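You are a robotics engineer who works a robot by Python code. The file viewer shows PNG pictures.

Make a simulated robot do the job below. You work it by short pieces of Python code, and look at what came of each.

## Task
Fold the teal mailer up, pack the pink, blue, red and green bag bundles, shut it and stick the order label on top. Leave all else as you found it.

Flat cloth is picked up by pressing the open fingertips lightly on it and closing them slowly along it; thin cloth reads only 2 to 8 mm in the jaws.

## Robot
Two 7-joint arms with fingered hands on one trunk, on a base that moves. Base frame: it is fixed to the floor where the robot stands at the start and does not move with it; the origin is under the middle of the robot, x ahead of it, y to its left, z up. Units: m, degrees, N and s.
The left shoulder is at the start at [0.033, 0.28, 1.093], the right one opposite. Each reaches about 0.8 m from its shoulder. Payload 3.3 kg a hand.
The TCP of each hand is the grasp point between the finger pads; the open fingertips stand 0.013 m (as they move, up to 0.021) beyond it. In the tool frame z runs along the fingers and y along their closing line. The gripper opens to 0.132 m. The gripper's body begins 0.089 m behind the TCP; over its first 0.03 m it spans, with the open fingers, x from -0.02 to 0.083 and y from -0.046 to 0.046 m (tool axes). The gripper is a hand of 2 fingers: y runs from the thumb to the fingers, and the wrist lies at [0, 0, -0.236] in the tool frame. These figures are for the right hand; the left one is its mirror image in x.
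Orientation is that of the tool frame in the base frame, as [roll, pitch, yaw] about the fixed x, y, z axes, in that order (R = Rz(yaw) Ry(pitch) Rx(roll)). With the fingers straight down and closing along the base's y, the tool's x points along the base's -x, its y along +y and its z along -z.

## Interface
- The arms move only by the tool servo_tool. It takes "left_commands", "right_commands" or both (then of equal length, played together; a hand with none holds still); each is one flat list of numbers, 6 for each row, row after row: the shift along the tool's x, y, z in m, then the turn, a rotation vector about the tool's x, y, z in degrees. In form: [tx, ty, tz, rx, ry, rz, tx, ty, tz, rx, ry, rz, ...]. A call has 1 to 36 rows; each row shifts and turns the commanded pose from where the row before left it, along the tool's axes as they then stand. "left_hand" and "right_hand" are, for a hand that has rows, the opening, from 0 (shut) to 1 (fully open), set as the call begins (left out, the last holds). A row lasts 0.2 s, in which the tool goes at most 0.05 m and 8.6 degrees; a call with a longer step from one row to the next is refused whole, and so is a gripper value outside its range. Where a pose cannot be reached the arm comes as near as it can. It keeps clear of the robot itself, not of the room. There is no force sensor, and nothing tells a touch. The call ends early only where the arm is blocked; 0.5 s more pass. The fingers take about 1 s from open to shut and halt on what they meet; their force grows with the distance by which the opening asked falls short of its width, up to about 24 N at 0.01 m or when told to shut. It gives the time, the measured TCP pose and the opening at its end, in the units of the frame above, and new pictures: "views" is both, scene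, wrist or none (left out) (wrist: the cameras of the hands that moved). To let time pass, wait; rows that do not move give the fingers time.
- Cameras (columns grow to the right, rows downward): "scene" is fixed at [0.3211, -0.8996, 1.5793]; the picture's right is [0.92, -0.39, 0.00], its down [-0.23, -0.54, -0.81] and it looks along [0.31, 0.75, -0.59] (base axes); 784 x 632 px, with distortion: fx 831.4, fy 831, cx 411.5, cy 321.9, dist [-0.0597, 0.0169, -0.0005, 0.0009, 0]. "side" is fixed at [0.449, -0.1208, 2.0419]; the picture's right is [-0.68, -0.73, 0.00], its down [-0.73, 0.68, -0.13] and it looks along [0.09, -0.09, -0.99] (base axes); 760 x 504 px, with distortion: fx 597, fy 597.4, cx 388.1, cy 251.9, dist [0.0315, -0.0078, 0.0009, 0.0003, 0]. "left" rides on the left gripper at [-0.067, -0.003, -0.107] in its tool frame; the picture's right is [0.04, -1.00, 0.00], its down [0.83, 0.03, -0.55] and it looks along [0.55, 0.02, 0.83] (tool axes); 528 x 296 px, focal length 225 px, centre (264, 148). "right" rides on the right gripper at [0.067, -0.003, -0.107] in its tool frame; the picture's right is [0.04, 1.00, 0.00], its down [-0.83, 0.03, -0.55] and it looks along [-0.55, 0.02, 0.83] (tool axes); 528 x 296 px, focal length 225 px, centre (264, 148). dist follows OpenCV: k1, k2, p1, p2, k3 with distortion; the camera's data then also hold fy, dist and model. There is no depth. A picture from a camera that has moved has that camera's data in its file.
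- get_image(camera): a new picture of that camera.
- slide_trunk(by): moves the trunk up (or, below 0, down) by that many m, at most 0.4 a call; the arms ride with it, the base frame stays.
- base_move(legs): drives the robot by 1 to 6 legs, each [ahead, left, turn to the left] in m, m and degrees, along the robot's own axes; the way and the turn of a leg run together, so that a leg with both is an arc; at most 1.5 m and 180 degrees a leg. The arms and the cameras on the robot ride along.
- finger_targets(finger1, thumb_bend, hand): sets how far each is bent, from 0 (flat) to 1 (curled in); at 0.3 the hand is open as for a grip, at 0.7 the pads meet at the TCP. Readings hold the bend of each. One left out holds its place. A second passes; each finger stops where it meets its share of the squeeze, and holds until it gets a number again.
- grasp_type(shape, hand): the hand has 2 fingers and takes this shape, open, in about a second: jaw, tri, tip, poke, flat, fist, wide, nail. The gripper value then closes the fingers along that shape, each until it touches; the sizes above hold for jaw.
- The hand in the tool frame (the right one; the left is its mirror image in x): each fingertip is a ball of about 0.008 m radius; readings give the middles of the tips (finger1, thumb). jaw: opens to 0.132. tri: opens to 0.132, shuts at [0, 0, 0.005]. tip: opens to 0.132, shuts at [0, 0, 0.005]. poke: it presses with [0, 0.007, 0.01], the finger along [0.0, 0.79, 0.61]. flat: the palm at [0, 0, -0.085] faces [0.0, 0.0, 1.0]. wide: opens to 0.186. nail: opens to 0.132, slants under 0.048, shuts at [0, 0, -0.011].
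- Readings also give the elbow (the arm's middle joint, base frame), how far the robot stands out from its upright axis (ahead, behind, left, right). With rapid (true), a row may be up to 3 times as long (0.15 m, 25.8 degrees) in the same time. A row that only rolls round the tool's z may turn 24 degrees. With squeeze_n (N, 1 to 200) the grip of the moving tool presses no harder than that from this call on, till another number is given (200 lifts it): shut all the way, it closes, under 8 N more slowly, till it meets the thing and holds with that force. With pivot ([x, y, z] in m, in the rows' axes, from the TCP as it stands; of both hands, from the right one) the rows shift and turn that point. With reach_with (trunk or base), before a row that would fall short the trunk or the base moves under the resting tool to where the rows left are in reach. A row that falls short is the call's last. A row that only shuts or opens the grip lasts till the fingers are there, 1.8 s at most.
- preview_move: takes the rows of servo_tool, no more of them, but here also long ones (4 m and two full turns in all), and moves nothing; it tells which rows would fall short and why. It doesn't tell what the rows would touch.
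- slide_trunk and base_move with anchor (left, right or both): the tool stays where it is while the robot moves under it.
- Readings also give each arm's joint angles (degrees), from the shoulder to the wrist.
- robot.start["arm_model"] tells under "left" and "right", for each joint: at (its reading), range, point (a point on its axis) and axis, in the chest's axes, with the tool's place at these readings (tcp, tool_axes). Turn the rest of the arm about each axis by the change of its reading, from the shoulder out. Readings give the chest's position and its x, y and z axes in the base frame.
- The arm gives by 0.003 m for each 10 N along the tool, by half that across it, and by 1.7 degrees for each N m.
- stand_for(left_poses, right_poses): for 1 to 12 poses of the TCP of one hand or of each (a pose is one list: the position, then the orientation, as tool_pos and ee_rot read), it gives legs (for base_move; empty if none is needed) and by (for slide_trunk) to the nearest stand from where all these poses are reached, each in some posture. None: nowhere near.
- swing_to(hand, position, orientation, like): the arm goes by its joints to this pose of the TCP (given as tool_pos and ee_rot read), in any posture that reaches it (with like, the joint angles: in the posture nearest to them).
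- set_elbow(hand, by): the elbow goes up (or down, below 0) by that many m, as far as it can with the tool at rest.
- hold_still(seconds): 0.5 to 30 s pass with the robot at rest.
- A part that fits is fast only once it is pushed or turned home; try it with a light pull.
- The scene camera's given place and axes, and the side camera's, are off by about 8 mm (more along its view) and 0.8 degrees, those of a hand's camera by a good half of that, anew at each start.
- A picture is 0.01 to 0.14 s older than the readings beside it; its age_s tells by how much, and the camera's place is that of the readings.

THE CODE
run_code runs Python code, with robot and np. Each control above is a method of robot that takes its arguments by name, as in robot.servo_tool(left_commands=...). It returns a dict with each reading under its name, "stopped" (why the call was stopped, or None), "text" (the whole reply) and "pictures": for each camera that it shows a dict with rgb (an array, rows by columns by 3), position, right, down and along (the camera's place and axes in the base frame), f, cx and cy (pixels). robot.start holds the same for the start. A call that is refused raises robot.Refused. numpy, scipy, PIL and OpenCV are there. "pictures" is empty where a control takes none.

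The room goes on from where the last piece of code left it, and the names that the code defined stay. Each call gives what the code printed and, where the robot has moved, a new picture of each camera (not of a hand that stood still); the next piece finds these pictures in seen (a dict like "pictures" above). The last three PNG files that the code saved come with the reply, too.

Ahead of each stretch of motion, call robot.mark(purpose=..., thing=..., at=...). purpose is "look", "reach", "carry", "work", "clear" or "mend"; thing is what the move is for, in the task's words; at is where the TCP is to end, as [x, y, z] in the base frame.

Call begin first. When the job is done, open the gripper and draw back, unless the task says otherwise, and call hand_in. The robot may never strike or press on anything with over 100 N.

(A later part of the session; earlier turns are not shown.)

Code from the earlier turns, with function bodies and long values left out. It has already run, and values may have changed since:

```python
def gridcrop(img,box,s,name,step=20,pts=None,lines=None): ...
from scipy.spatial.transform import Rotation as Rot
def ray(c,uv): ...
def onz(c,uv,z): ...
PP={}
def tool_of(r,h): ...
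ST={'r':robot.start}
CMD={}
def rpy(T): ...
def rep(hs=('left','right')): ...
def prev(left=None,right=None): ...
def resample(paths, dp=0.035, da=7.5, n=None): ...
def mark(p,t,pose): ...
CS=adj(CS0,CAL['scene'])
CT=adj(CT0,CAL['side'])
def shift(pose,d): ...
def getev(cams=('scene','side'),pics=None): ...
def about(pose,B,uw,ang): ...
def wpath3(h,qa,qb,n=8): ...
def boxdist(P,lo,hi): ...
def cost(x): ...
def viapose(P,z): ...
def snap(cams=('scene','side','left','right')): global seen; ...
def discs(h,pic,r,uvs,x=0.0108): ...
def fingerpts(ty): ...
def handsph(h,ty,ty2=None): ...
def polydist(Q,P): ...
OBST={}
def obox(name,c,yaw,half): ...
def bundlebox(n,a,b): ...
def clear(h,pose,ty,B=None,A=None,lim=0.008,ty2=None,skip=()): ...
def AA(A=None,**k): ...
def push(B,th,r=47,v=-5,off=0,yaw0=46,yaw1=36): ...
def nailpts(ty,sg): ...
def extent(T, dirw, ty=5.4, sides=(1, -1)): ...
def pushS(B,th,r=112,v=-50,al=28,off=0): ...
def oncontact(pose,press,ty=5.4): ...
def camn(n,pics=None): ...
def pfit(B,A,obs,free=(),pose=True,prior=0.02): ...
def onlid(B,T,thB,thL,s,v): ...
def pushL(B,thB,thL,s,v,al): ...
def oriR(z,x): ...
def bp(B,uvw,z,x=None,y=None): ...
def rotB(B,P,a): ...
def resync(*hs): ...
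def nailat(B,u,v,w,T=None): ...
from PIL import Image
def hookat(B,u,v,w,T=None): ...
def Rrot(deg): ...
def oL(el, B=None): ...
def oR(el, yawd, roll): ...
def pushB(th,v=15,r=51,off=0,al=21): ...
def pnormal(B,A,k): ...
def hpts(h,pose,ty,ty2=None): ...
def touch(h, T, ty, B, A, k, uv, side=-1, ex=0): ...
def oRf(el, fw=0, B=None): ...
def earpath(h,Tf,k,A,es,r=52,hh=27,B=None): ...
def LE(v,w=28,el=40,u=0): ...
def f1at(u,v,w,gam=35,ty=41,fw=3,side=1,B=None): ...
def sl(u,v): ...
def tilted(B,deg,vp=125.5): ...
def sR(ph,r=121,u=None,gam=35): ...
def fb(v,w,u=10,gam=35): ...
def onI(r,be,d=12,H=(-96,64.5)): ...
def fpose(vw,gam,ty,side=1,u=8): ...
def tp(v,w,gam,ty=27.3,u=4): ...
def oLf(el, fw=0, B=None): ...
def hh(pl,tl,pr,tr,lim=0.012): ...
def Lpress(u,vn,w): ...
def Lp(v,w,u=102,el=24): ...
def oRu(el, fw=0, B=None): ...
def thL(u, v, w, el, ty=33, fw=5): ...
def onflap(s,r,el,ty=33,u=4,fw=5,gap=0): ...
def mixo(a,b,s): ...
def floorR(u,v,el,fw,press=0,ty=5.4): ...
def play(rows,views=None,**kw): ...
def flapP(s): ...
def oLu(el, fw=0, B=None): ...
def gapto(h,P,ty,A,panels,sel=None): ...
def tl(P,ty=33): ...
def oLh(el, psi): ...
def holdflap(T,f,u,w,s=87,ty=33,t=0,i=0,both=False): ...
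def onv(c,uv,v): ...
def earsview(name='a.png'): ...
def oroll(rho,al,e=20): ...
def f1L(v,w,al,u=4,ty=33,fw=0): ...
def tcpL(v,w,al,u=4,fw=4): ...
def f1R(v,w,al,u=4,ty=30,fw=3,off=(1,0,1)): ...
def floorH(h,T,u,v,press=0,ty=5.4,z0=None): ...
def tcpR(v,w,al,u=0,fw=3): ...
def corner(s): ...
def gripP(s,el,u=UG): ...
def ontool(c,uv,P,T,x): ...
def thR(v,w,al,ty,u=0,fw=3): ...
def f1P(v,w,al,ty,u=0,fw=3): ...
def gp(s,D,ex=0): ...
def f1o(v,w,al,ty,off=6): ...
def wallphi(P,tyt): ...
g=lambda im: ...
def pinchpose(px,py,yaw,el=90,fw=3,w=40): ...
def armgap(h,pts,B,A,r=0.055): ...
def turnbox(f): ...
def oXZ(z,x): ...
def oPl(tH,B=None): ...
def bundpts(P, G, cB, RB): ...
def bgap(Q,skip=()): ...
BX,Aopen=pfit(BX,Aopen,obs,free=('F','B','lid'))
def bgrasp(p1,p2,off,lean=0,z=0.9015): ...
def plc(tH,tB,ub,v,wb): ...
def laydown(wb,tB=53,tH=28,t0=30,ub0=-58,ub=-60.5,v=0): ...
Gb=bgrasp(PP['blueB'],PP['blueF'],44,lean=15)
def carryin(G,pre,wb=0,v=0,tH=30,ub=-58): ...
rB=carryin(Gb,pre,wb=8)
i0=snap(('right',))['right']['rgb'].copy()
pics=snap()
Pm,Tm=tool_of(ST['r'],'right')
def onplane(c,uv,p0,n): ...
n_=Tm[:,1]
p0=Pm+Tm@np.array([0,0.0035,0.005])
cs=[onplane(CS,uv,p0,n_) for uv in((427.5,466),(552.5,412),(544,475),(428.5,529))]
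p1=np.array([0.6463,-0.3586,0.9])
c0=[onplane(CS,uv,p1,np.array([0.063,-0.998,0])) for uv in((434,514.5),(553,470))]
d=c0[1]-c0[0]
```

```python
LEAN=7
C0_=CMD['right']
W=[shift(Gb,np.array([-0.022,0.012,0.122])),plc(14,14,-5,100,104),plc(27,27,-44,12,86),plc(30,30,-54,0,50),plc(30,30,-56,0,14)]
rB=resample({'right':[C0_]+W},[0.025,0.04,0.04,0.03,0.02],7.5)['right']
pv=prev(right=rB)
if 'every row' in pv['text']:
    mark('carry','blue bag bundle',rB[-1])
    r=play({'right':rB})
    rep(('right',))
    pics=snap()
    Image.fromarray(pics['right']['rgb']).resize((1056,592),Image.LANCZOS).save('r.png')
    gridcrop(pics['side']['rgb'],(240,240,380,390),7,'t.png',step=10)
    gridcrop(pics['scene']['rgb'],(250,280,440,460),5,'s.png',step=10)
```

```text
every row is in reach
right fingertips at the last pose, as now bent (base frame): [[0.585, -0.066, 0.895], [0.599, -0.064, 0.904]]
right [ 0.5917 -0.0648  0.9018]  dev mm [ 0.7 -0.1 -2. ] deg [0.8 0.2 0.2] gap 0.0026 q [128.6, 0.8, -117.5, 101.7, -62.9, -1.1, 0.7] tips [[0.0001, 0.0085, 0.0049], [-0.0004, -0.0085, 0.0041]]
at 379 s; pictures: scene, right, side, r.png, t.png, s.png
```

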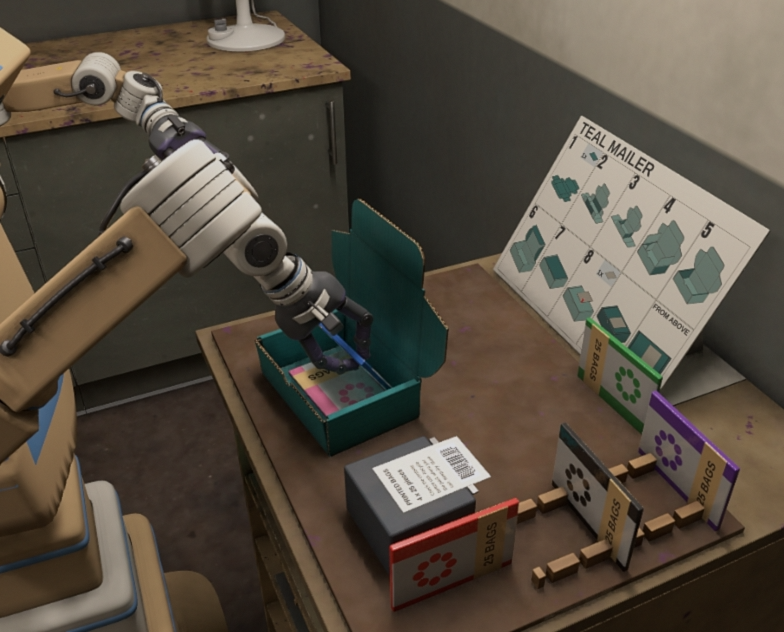

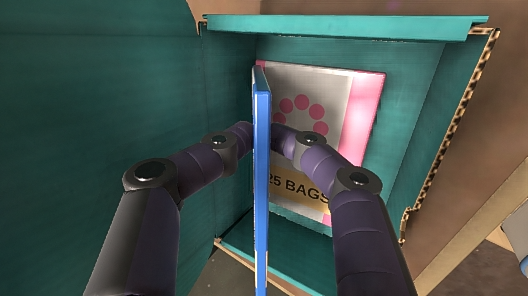

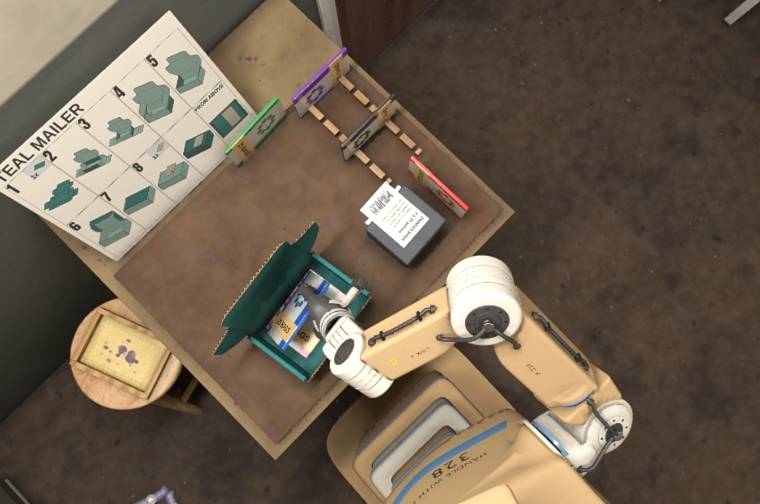

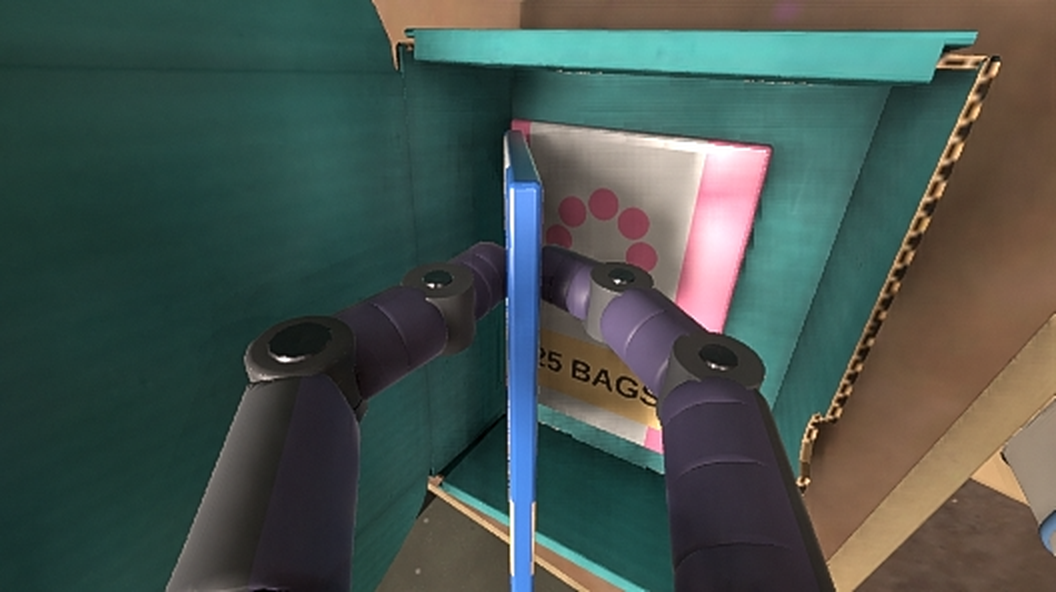

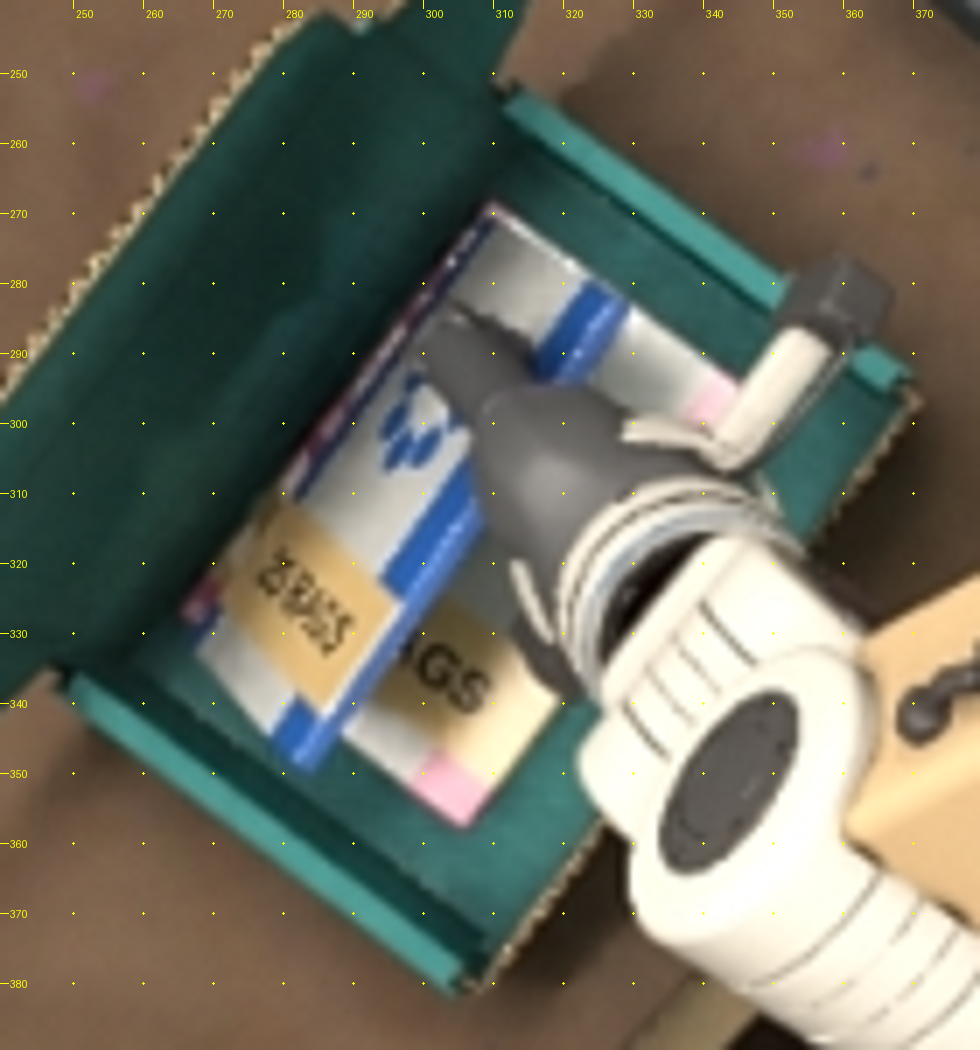

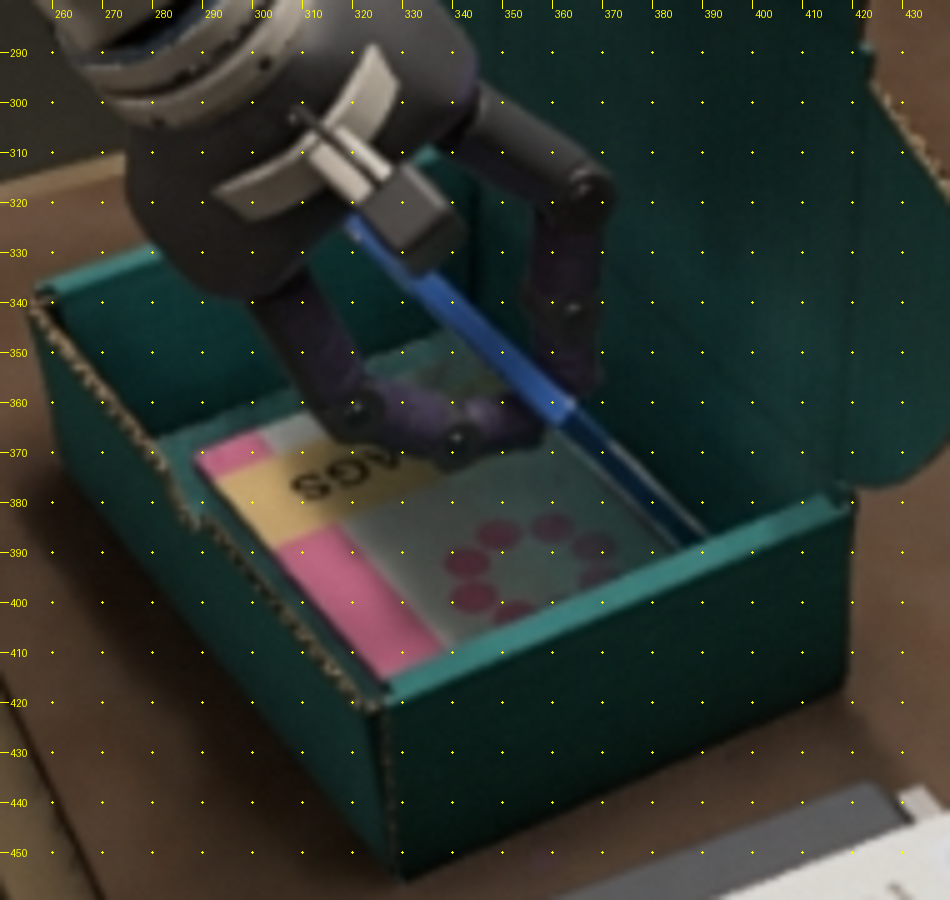

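```python
OBST.pop('blue',None)
rC=[plc(30,30,-56,0,8)]+laydown(7,tB=55,tH=30,ub0=-56,ub=-58.5);Pe=rC[-1]
Gr=bgrasp(PP['redB'],PP['redF'],0,lean=6)
o1_=shift(Pe,BX.d(0.008,0,0.006));o2_=shift(Pe,BX.d(0.02,0,0.02))
WD=[(shift(Pe,BX.d(0.033,0.02,0.055))[0],mixo(Pe[1],Gr[1],0.1)),(np.array([0.56,-0.27,0.962]),mixo(Pe[1],Gr[1],0.7)),shift(Gr,np.array([-0.004,0.003,0.045]))]
rD=resample({'right':[o2_]+WD},0.045,8)['right']+[shift(Gr,np.array([0,0,0.022])),Gr]
bad=False
for P,ty_ in [(P,10) for P in rC]+[(P,21.7) for P in [Pe,o1_,o2_]+rD]:
    c=clear('right',P,ty_,BX,Aopen,lim=0.005)
    if c: print(np.round(P[0],3),c);bad=True
pv=prev(right=rC+[o1_,o2_]+rD)
if 'every row' in pv['text'] and not bad:
    mark('carry','blue bag bundle',Pe)
    r=play({'right':rC})
    mark('clear','blue bag bundle',o2_)
    r=play({'right':[Pe,o1_,o2_]},right_hand=0.2)
    i0=snap(('right',))['right']['rgb'].copy()
    mark('reach','red bag bundle',Gr)
    r=play({'right':rD})
    rep(('right',))
    pics=snap()
    Image.fromarray(np.vstack([i0,pics['right']['rgb']])).resize((1056,1184),Image.LANCZOS).save('r.png')
    gridcrop(pics['side']['rgb'],(240,240,380,390),7,'t.png',step=10)
```

```text
[ 0.567 -0.069  0.873] ['F/fmid 4']
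[ 0.559 -0.071  0.879] ['F/fmid 5']
every row is in reach
right fingertips at the last pose, as now bent (base frame): [[0.587, -0.391, 0.892], [0.586, -0.373, 0.893]]
at 379 s; pictures: scene, side
```

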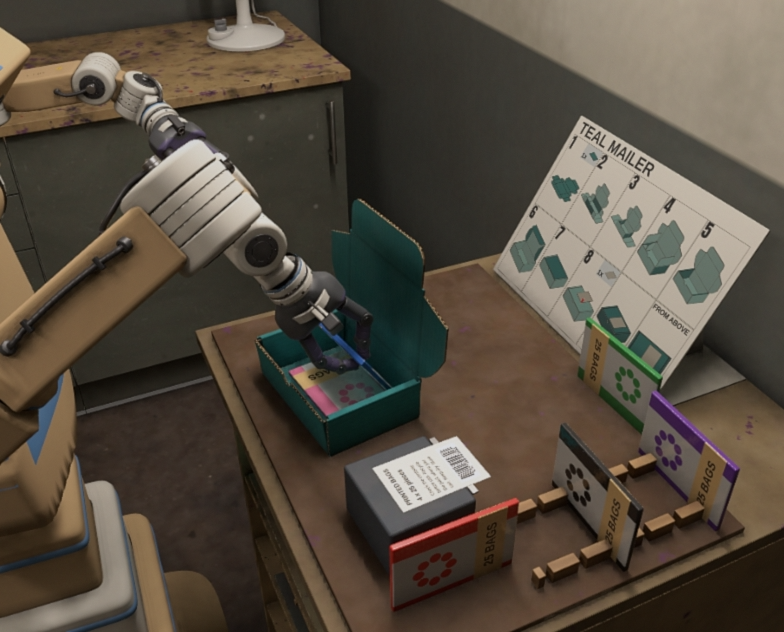

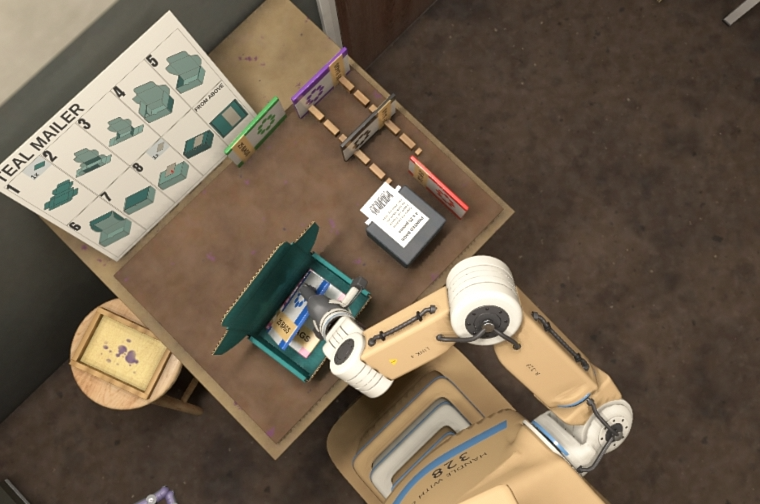

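```python
rC=[plc(30,30,-56,0,8)]+laydown(7,tB=53,tH=28,ub0=-56,ub=-58.5);Pe=rC[-1]
o1_=shift(Pe,BX.d(0.008,0,0.007));o2_=shift(Pe,BX.d(0.02,0,0.021))
WD=[(shift(Pe,BX.d(0.033,0.02,0.055))[0],mixo(Pe[1],Gr[1],0.1)),(np.array([0.56,-0.27,0.962]),mixo(Pe[1],Gr[1],0.7)),shift(Gr,np.array([-0.004,0.003,0.045]))]
rD=resample({'right':[o2_]+WD},0.045,8)['right']+[shift(Gr,np.array([0,0,0.022])),Gr]
bad=False
for P,ty_ in [(P,10) for P in rC]+[(P,21.7) for P in [Pe,o1_,o2_]+rD]:
    c=clear('right',P,ty_,BX,Aopen,lim=0.005)
    if c: print(np.round(P[0],3),c);bad=True
pv=prev(right=rC+[o1_,o2_]+rD)
if 'every row' in pv['text'] and not bad:
    mark('carry','blue bag bundle',Pe)
    r=play({'right':rC})
    mark('clear','blue bag bundle',o2_)
    r=play({'right':[Pe,o1_,o2_]},right_hand=0.2)
    i0=snap(('right',))['right']['rgb'].copy()
    mark('reach','red bag bundle',Gr)
    r=play({'right':rD})
    rep(('right',))
    pics=snap()
    Image.fromarray(np.vstack([i0,pics['right']['rgb']])).resize((1056,1184),Image.LANCZOS).save('r.png')
    gridcrop(pics['side']['rgb'],(240,240,380,390),7,'t.png',step=10)
```

```text
every row is in reach
right fingertips at the last pose, as now bent (base frame): [[0.587, -0.39, 0.892], [0.586, -0.372, 0.893]]
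right [ 0.5865 -0.3825  0.8976]  dev mm [-0.7 -0.9 -3.9] deg [ 0.7 -0.1  0.1] gap 0.0271 q [131.3, 38.7, -135.8, 80.5, -68.8, 28.6, -146.0] tips [[-0.0001, 0.0211, 0.005], [0.0004, -0.0216, 0.005]]
at 385 s; pictures: scene, right, side, r.png, t.png
```

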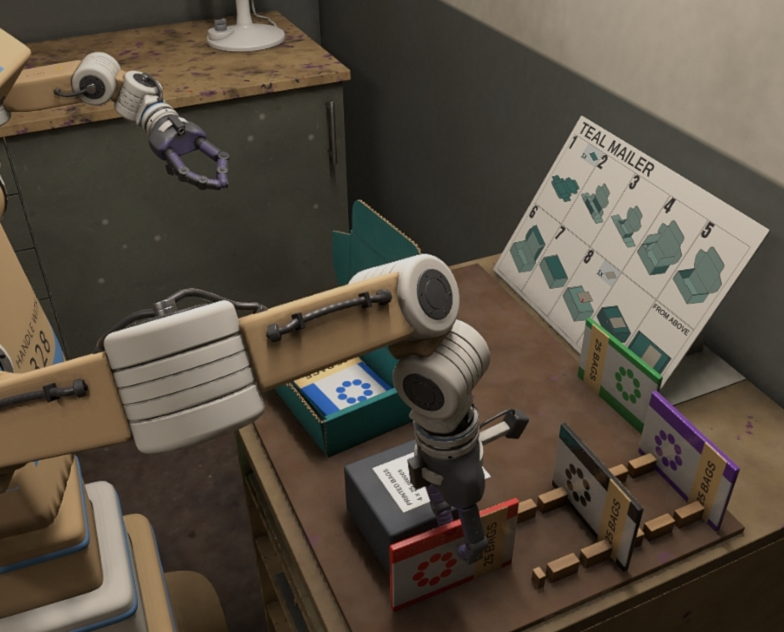

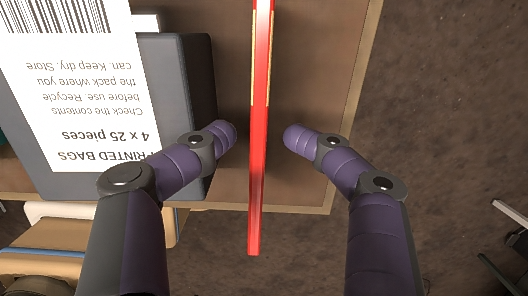

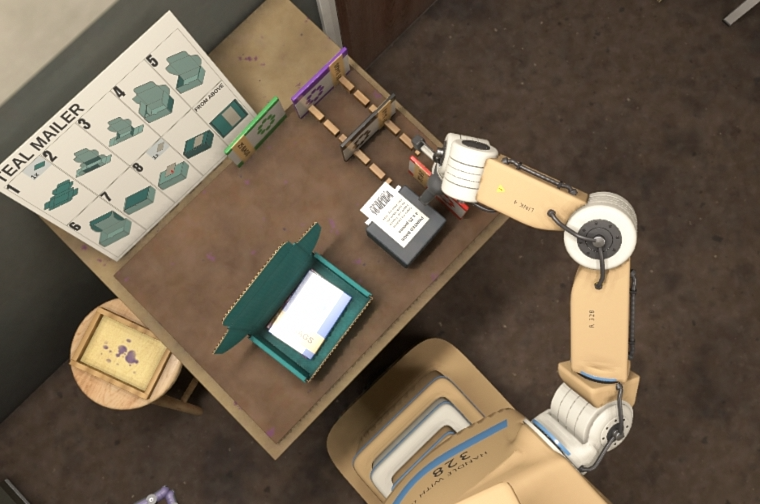

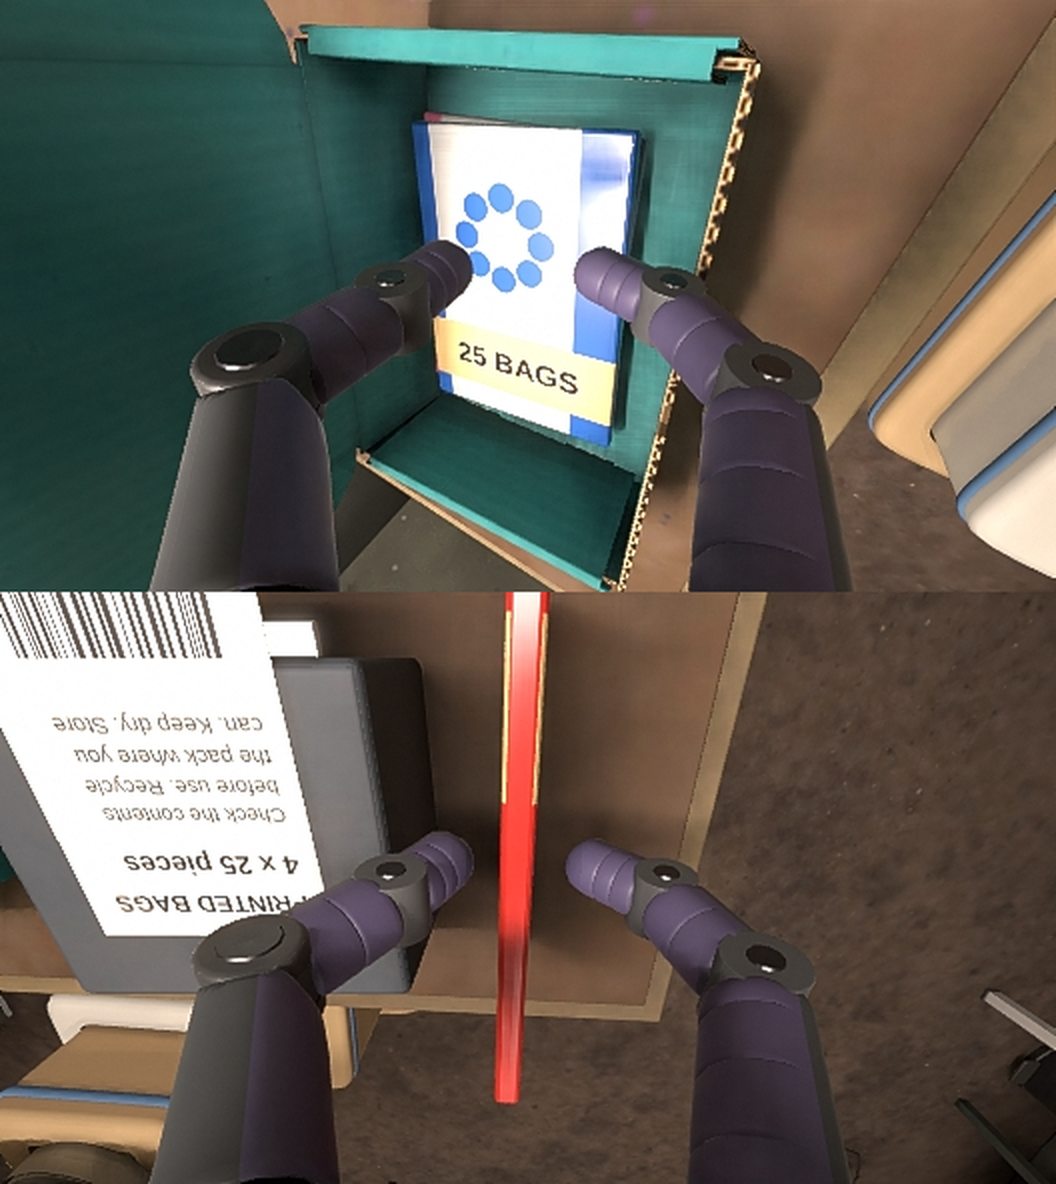

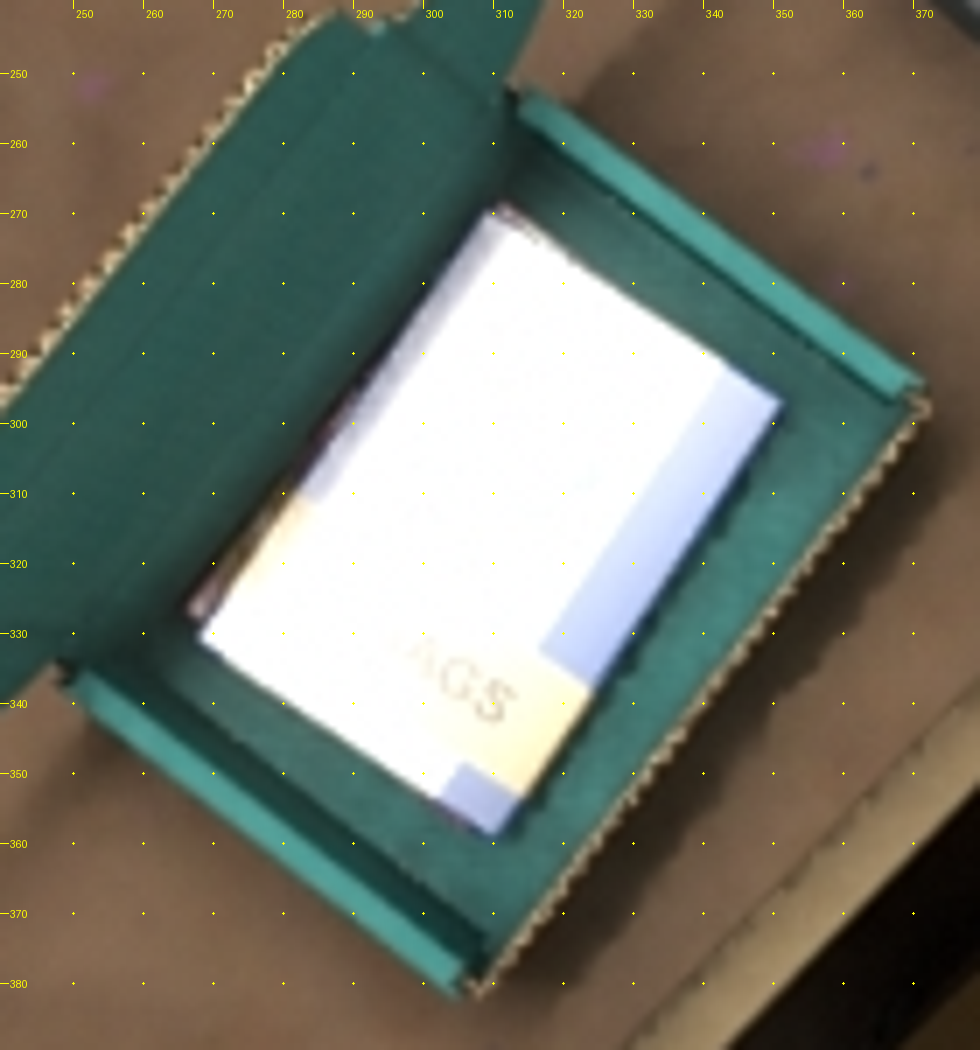

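```python
obs=[('side','sL',-71,167,(313.5,252.3)),('side','F',132,100.5,(372,297.5)),('side','F',132,-100.5,(308,381.5)),('side','sR',-71,-167,(248,338)),('side','sR',71,-167,(304.5,382)),('side','sL',71,167,(371.5,294.5))]
BX,_=pfit(BX,Aopen,obs)
LEAN=6;OFF=0;LG=85
cB,RB,_=OBST['red']
pre=[shift(Gr,np.array([-0.001,0,0.045])),shift(Gr,np.array([-0.004,0.002,0.085])),shift(Gr,np.array([-0.01,0.02,0.108]))]
rB=carryin(Gr,pre,wb=15,ub=-56.5)
rC=laydown(14,tB=54,tH=29,ub0=-56.5,ub=-59);Pe=rC[-1]
o1_=shift(Pe,BX.d(0.008,0,0.006));o2_=shift(Pe,BX.d(0.02,0,0.02))
bad=False
for i,P in enumerate(rB):
    b=bgap(bundpts(P,Gr,cB,RB),('red',))
    if b: print(i,b);bad|=min(v for k,v in b.items())<4
for P,ty_ in [(P,10) for P in rB+rC]+[(P,21.7) for P in [Pe,o1_,o2_]]:
    c=clear('right',P,ty_,BX,Aopen,lim=0.005,skip=('red',))
    if c: print(np.round(P[0],3),c);bad=True
pv=prev(right=rB+rC+[o1_,o2_])
if 'every row' in pv['text'] and not bad:
    r=play({'right':[Gr]*2},right_hand=0,squeeze_n=12)
    print('gap',r['right_finger_gap'],r['right_fingertips'])
    if r['right_finger_gap']>0.0012:
        mark('carry','red bag bundle',Pe)
        r=play({'right':rB+rC})
        rep(('right',));i0=snap(('right',))['right']['rgb'].copy()
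        mark('clear','red bag bundle',o2_)
        r=play({'right':[Pe,o1_,o2_]},right_hand=0.2)
        OBST.pop('red',None)
        pics=snap()
        Image.fromarray(np.vstack([i0,pics['right']['rgb']])).resize((1056,1184),Image.LANCZOS).save('r.png')
        gridcrop(pics['side']['rgb'],(240,240,380,390),7,'t.png',step=10)
```

```text
box [ 0.5699 -0.0239] -169.78 {} res [-0.3  0.2 -0.8 -0.2 -0.2  0.1  0.2 -1.3  1.8 -0.3 -0.7  1.4]
19 {'B': 10}
20 {'B': 7}
every row is in reach
right fingertips at the last pose, as now bent (base frame): [[0.521, -0.032, 0.887], [0.558, -0.026, 0.908]]
gap 0.0051 [[0.0002, 0.0092, 0.0056], [-0.0006, -0.0094, 0.0033]]
right [ 0.5571 -0.0254  0.8824]  dev mm [-0.7  0.2  1.2] deg [ 0.9 -0.5  0.3] gap 0.004 q [126.5, -5.7, -114.0, 103.1, -65.9, -2.6, 9.0] tips [[0.0005, 0.0119, 0.006], [0.0, -0.0083, 0.0027]]
at 394 s; pictures: scene, right, side, r.png, t.png
```

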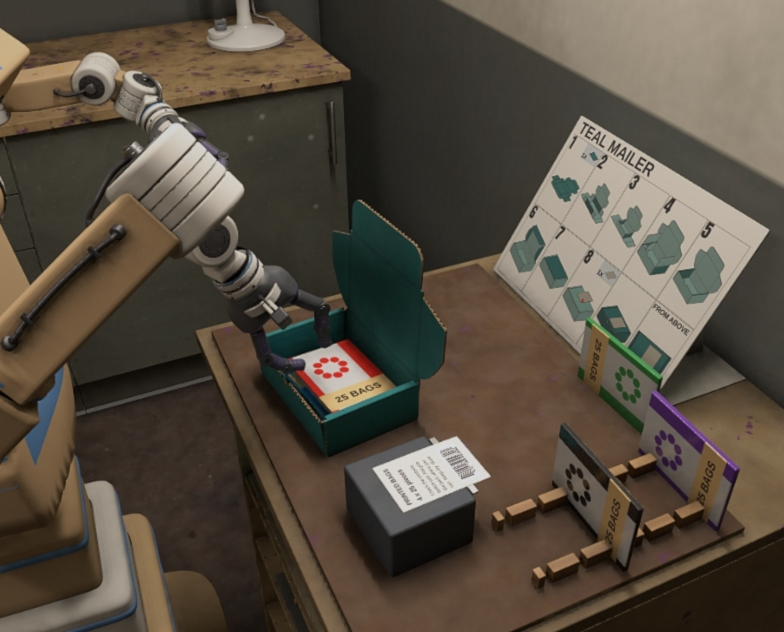

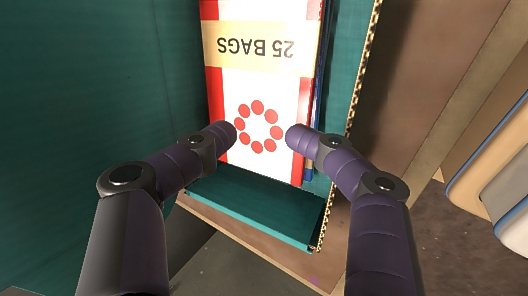

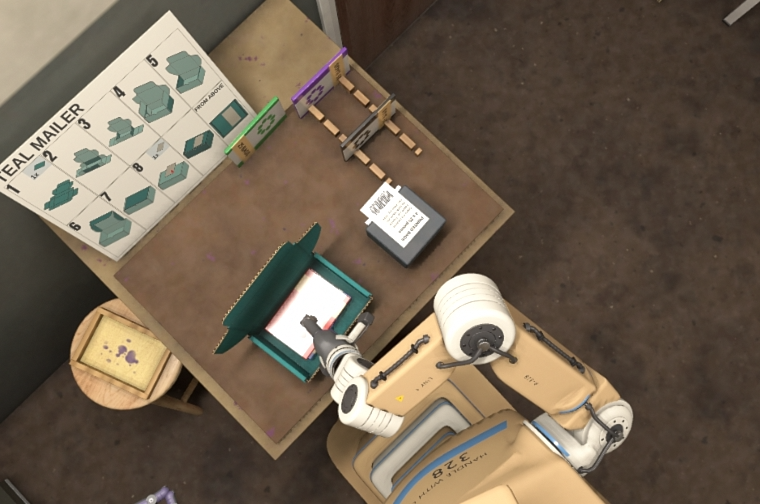

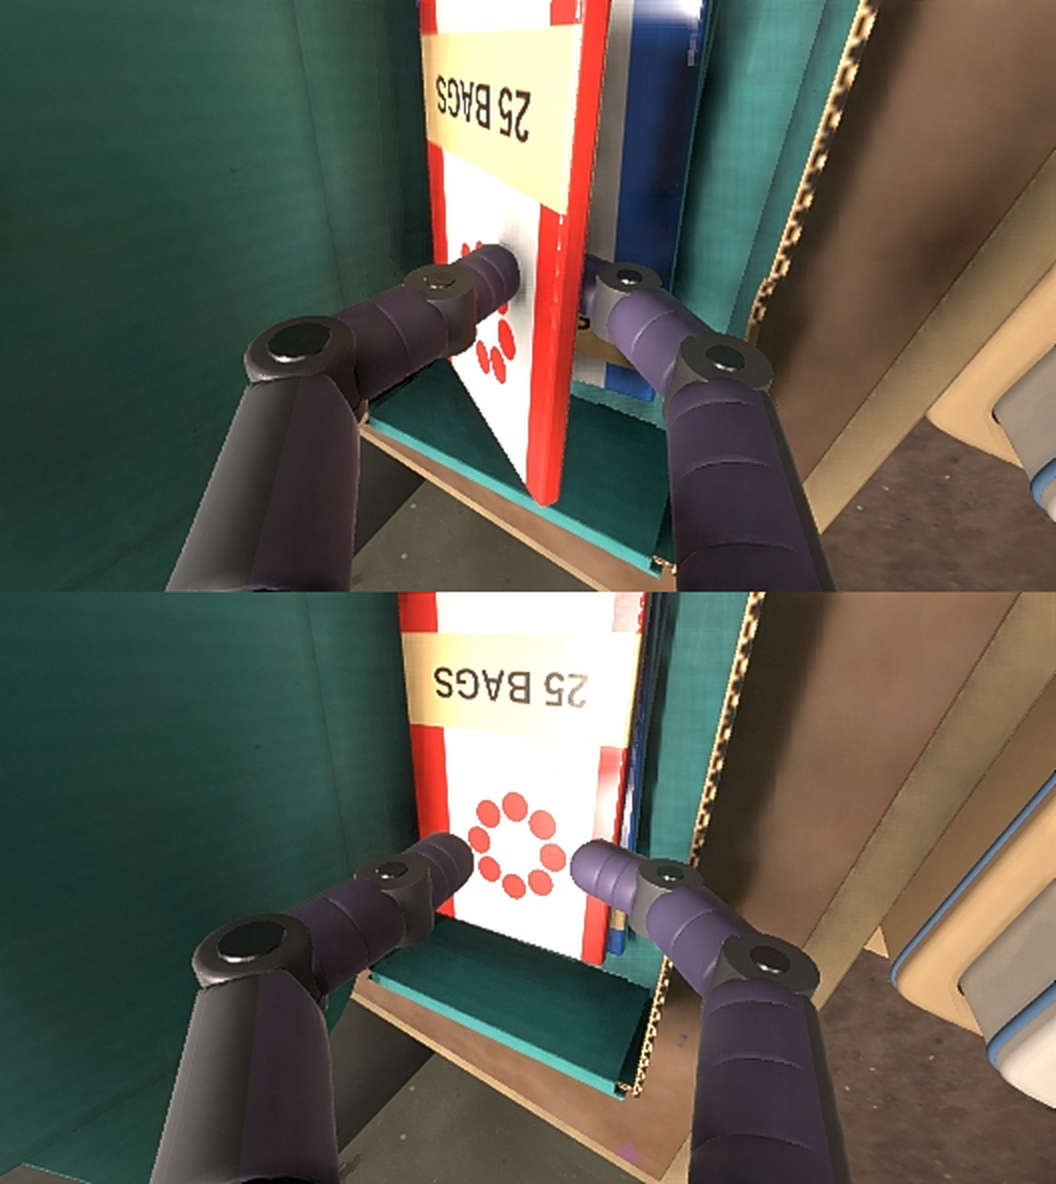

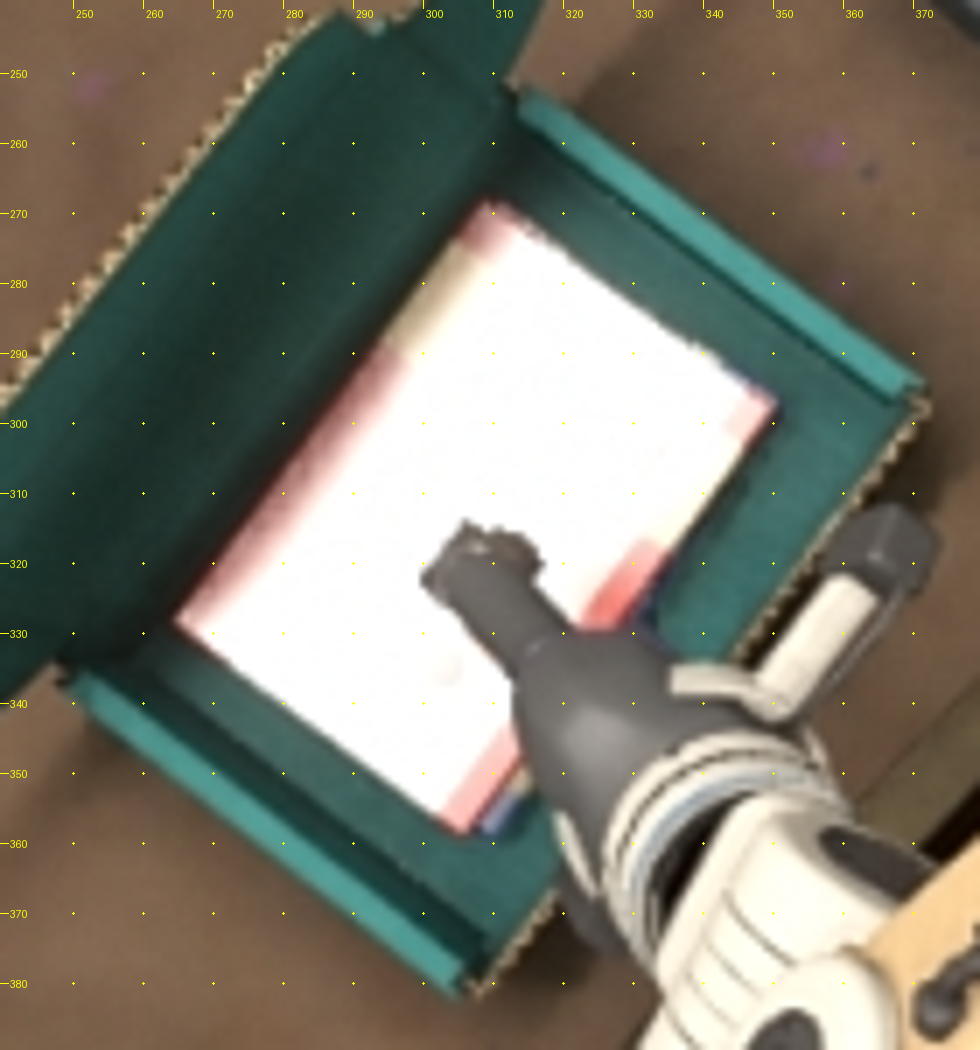

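```python
gridcrop(pics['side']['rgb'],(300,300,660,504),4,'t.png',step=20)
def aspose(P): return [float(x) for x in P[0]]+[float(x) for x in rpy(P[1])]
for ln in (0,25,-25):
  for flip in (0,1):
    G=bgrasp(PP['greenL'],PP['greenR'],0,lean=ln) if not flip else bgrasp(PP['greenR'],PP['greenL'],0,lean=-ln)
    for tilt_ in (0,22):
        Gt=(G[0],Rot.from_rotvec([0,-np.radians(tilt_),0]).as_matrix()@G[1])
        try:
            r_=robot.stand_for(right_poses=[aspose(Gt),aspose(shift(Gt,np.array([0,0,0.03])))])
            print(ln,flip,tilt_,np.round(Gt[1][:,2],2),r_['text'].replace('\n',' ')[:160])
        except Exception as e: print(ln,flip,tilt_,e)
```

```text
0 0 0 [ 0.  0. -1.] legs: None by: None
0 0 22 [ 0.37  0.   -0.93] legs: [[0.0, -0.075, 0.0], [0.0, 0.0, 60.0]] by: 0.0
0 1 0 [ 0.  0. -1.] legs: None by: None
0 1 22 [ 0.37  0.   -0.93] legs: [[0.0, -0.075, 0.0], [0.0, 0.0, 60.0]] by: 0.0
25 0 0 [ 0.04 -0.42 -0.91] legs: [[0.225, 0.375, 0.0], [0.0, 0.0, 30.0]] by: 0.0
25 0 22 [ 0.37 -0.42 -0.83] legs: [[0.15, 0.3, 0.0], [0.0, 0.0, 30.0]] by: 0.0
25 1 0 [ 0.04 -0.42 -0.91] legs: [[0.225, 0.375, 0.0], [0.0, 0.0, 30.0]] by: 0.0
25 1 22 [ 0.37 -0.42 -0.83] legs: [[0.15, 0.3, 0.0], [0.0, 0.0, 30.0]] by: 0.0
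-25 0 0 [-0.04  0.42 -0.91] legs: None by: None
-25 0 22 [ 0.3   0.42 -0.85] legs: [[0.0, -0.15, 0.0], [0.0, 0.0, 60.0]] by: 0.0
-25 1 0 [-0.04  0.42 -0.91] legs: None by: None
-25 1 22 [ 0.3   0.42 -0.85] legs: [[0.0, -0.15, 0.0], [0.0, 0.0, 60.0]] by: 0.0
at 394 s; pictures: scene, side, t.png
```

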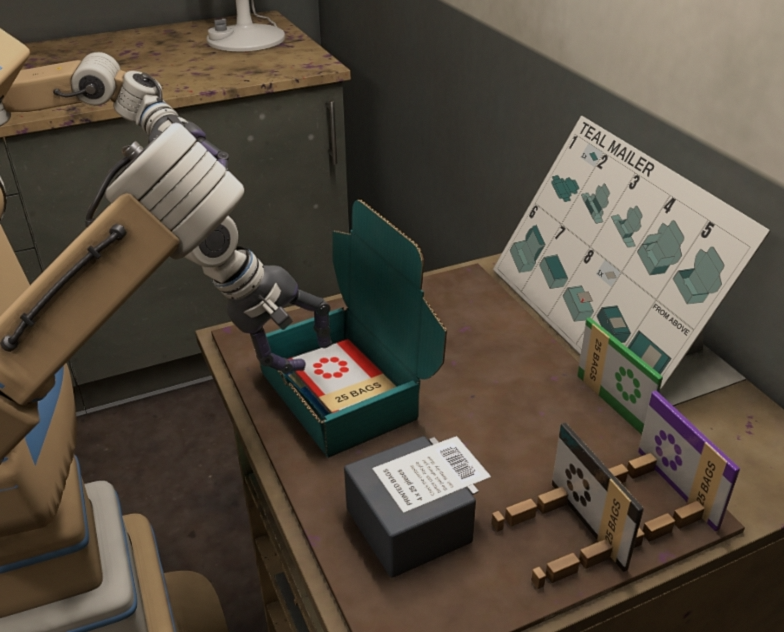

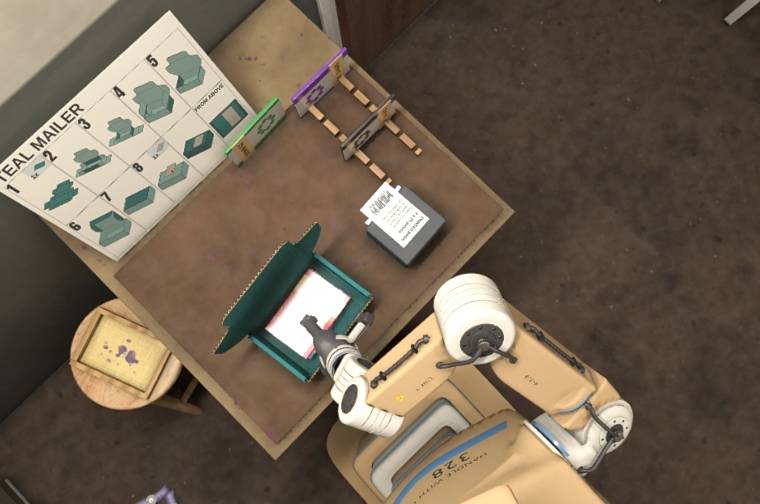

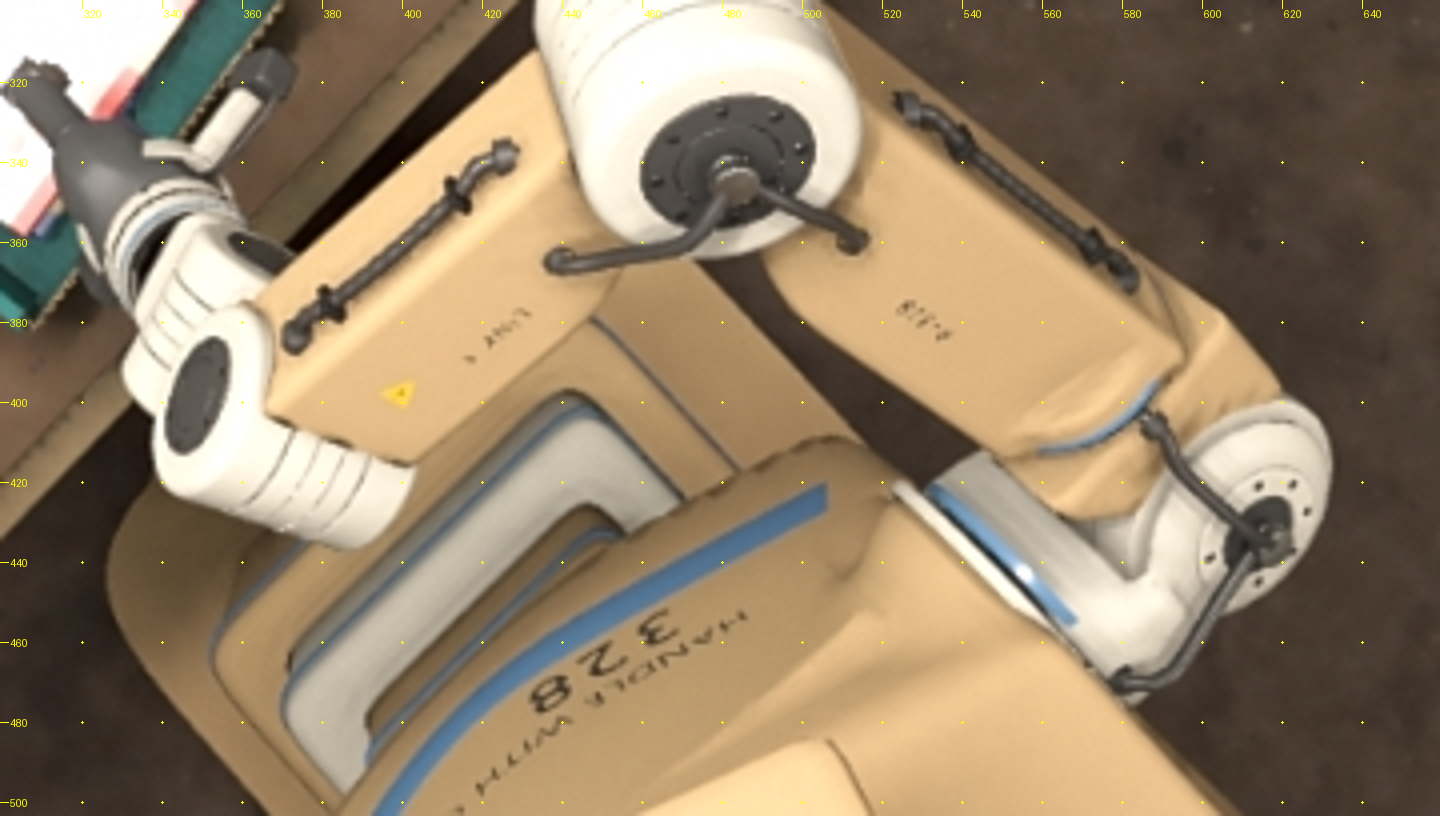

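```python
for z_ in (0.15,0.25,0.35):
    print(z_,[np.round(onz(CT,uv,z_)[:2]-[0.1025,0.0175],3).tolist() for uv in((472,364),(515,410),(326,445),(370,504),(345,412),(418,346),(440,339))])
gridcrop(np.clip((pics['scene']['rgb']/255.)**0.55*255,0,255).astype(np.uint8),(100,380,400,632),4,'s.png',step=20)
st=robot.start
print([k for k in st.keys()])
Image.fromarray(np.hstack([st['pictures'][c]['rgb'] for c in('left','right') if c in st['pictures']])).resize((2112,592),Image.LANCZOS).save('r.png') if 'left' in st['pictures'] else None
Image.fromarray(np.clip((st['pictures']['side']['rgb']/255.)**0.6*255,0,255).astype(np.uint8)).resize((1520,1008),Image.LANCZOS).save('t.png')
```

```text
0.15 [[0.089, -0.253], [-0.101, -0.254], [0.218, 0.242], [0.001, 0.259], [0.25, 0.134], [0.243, -0.168], [0.212, -0.233]]
0.25 [[0.102, -0.247], [-0.077, -0.248], [0.225, 0.222], [0.019, 0.238], [0.256, 0.119], [0.248, -0.166], [0.219, -0.228]]
0.35 [[0.116, -0.241], [-0.053, -0.241], [0.231, 0.202], [0.037, 0.217], [0.261, 0.105], [0.254, -0.165], [0.226, -0.223]]
['stopped', 'text', 'clock', 'left_tool_pos', 'left_ee_rot', 'left_finger_gap', 'left_shape', 'left_bend', 'left_fingertips', 'left_joint angles', 'left_elbow', 'right_tool_pos', 'right_ee_rot', 'right_finger_gap', 'right_shape', 'right_bend', 'right_fingertips', 'right_joint angles', 'right_elbow', 'trunk travel left (down, up)', 'robot x, y, heading', 'stands out', 'chest position', 'chest axes', 'pictures', 'arm_model']
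at 394 s; pictures: s.png, t.png
```

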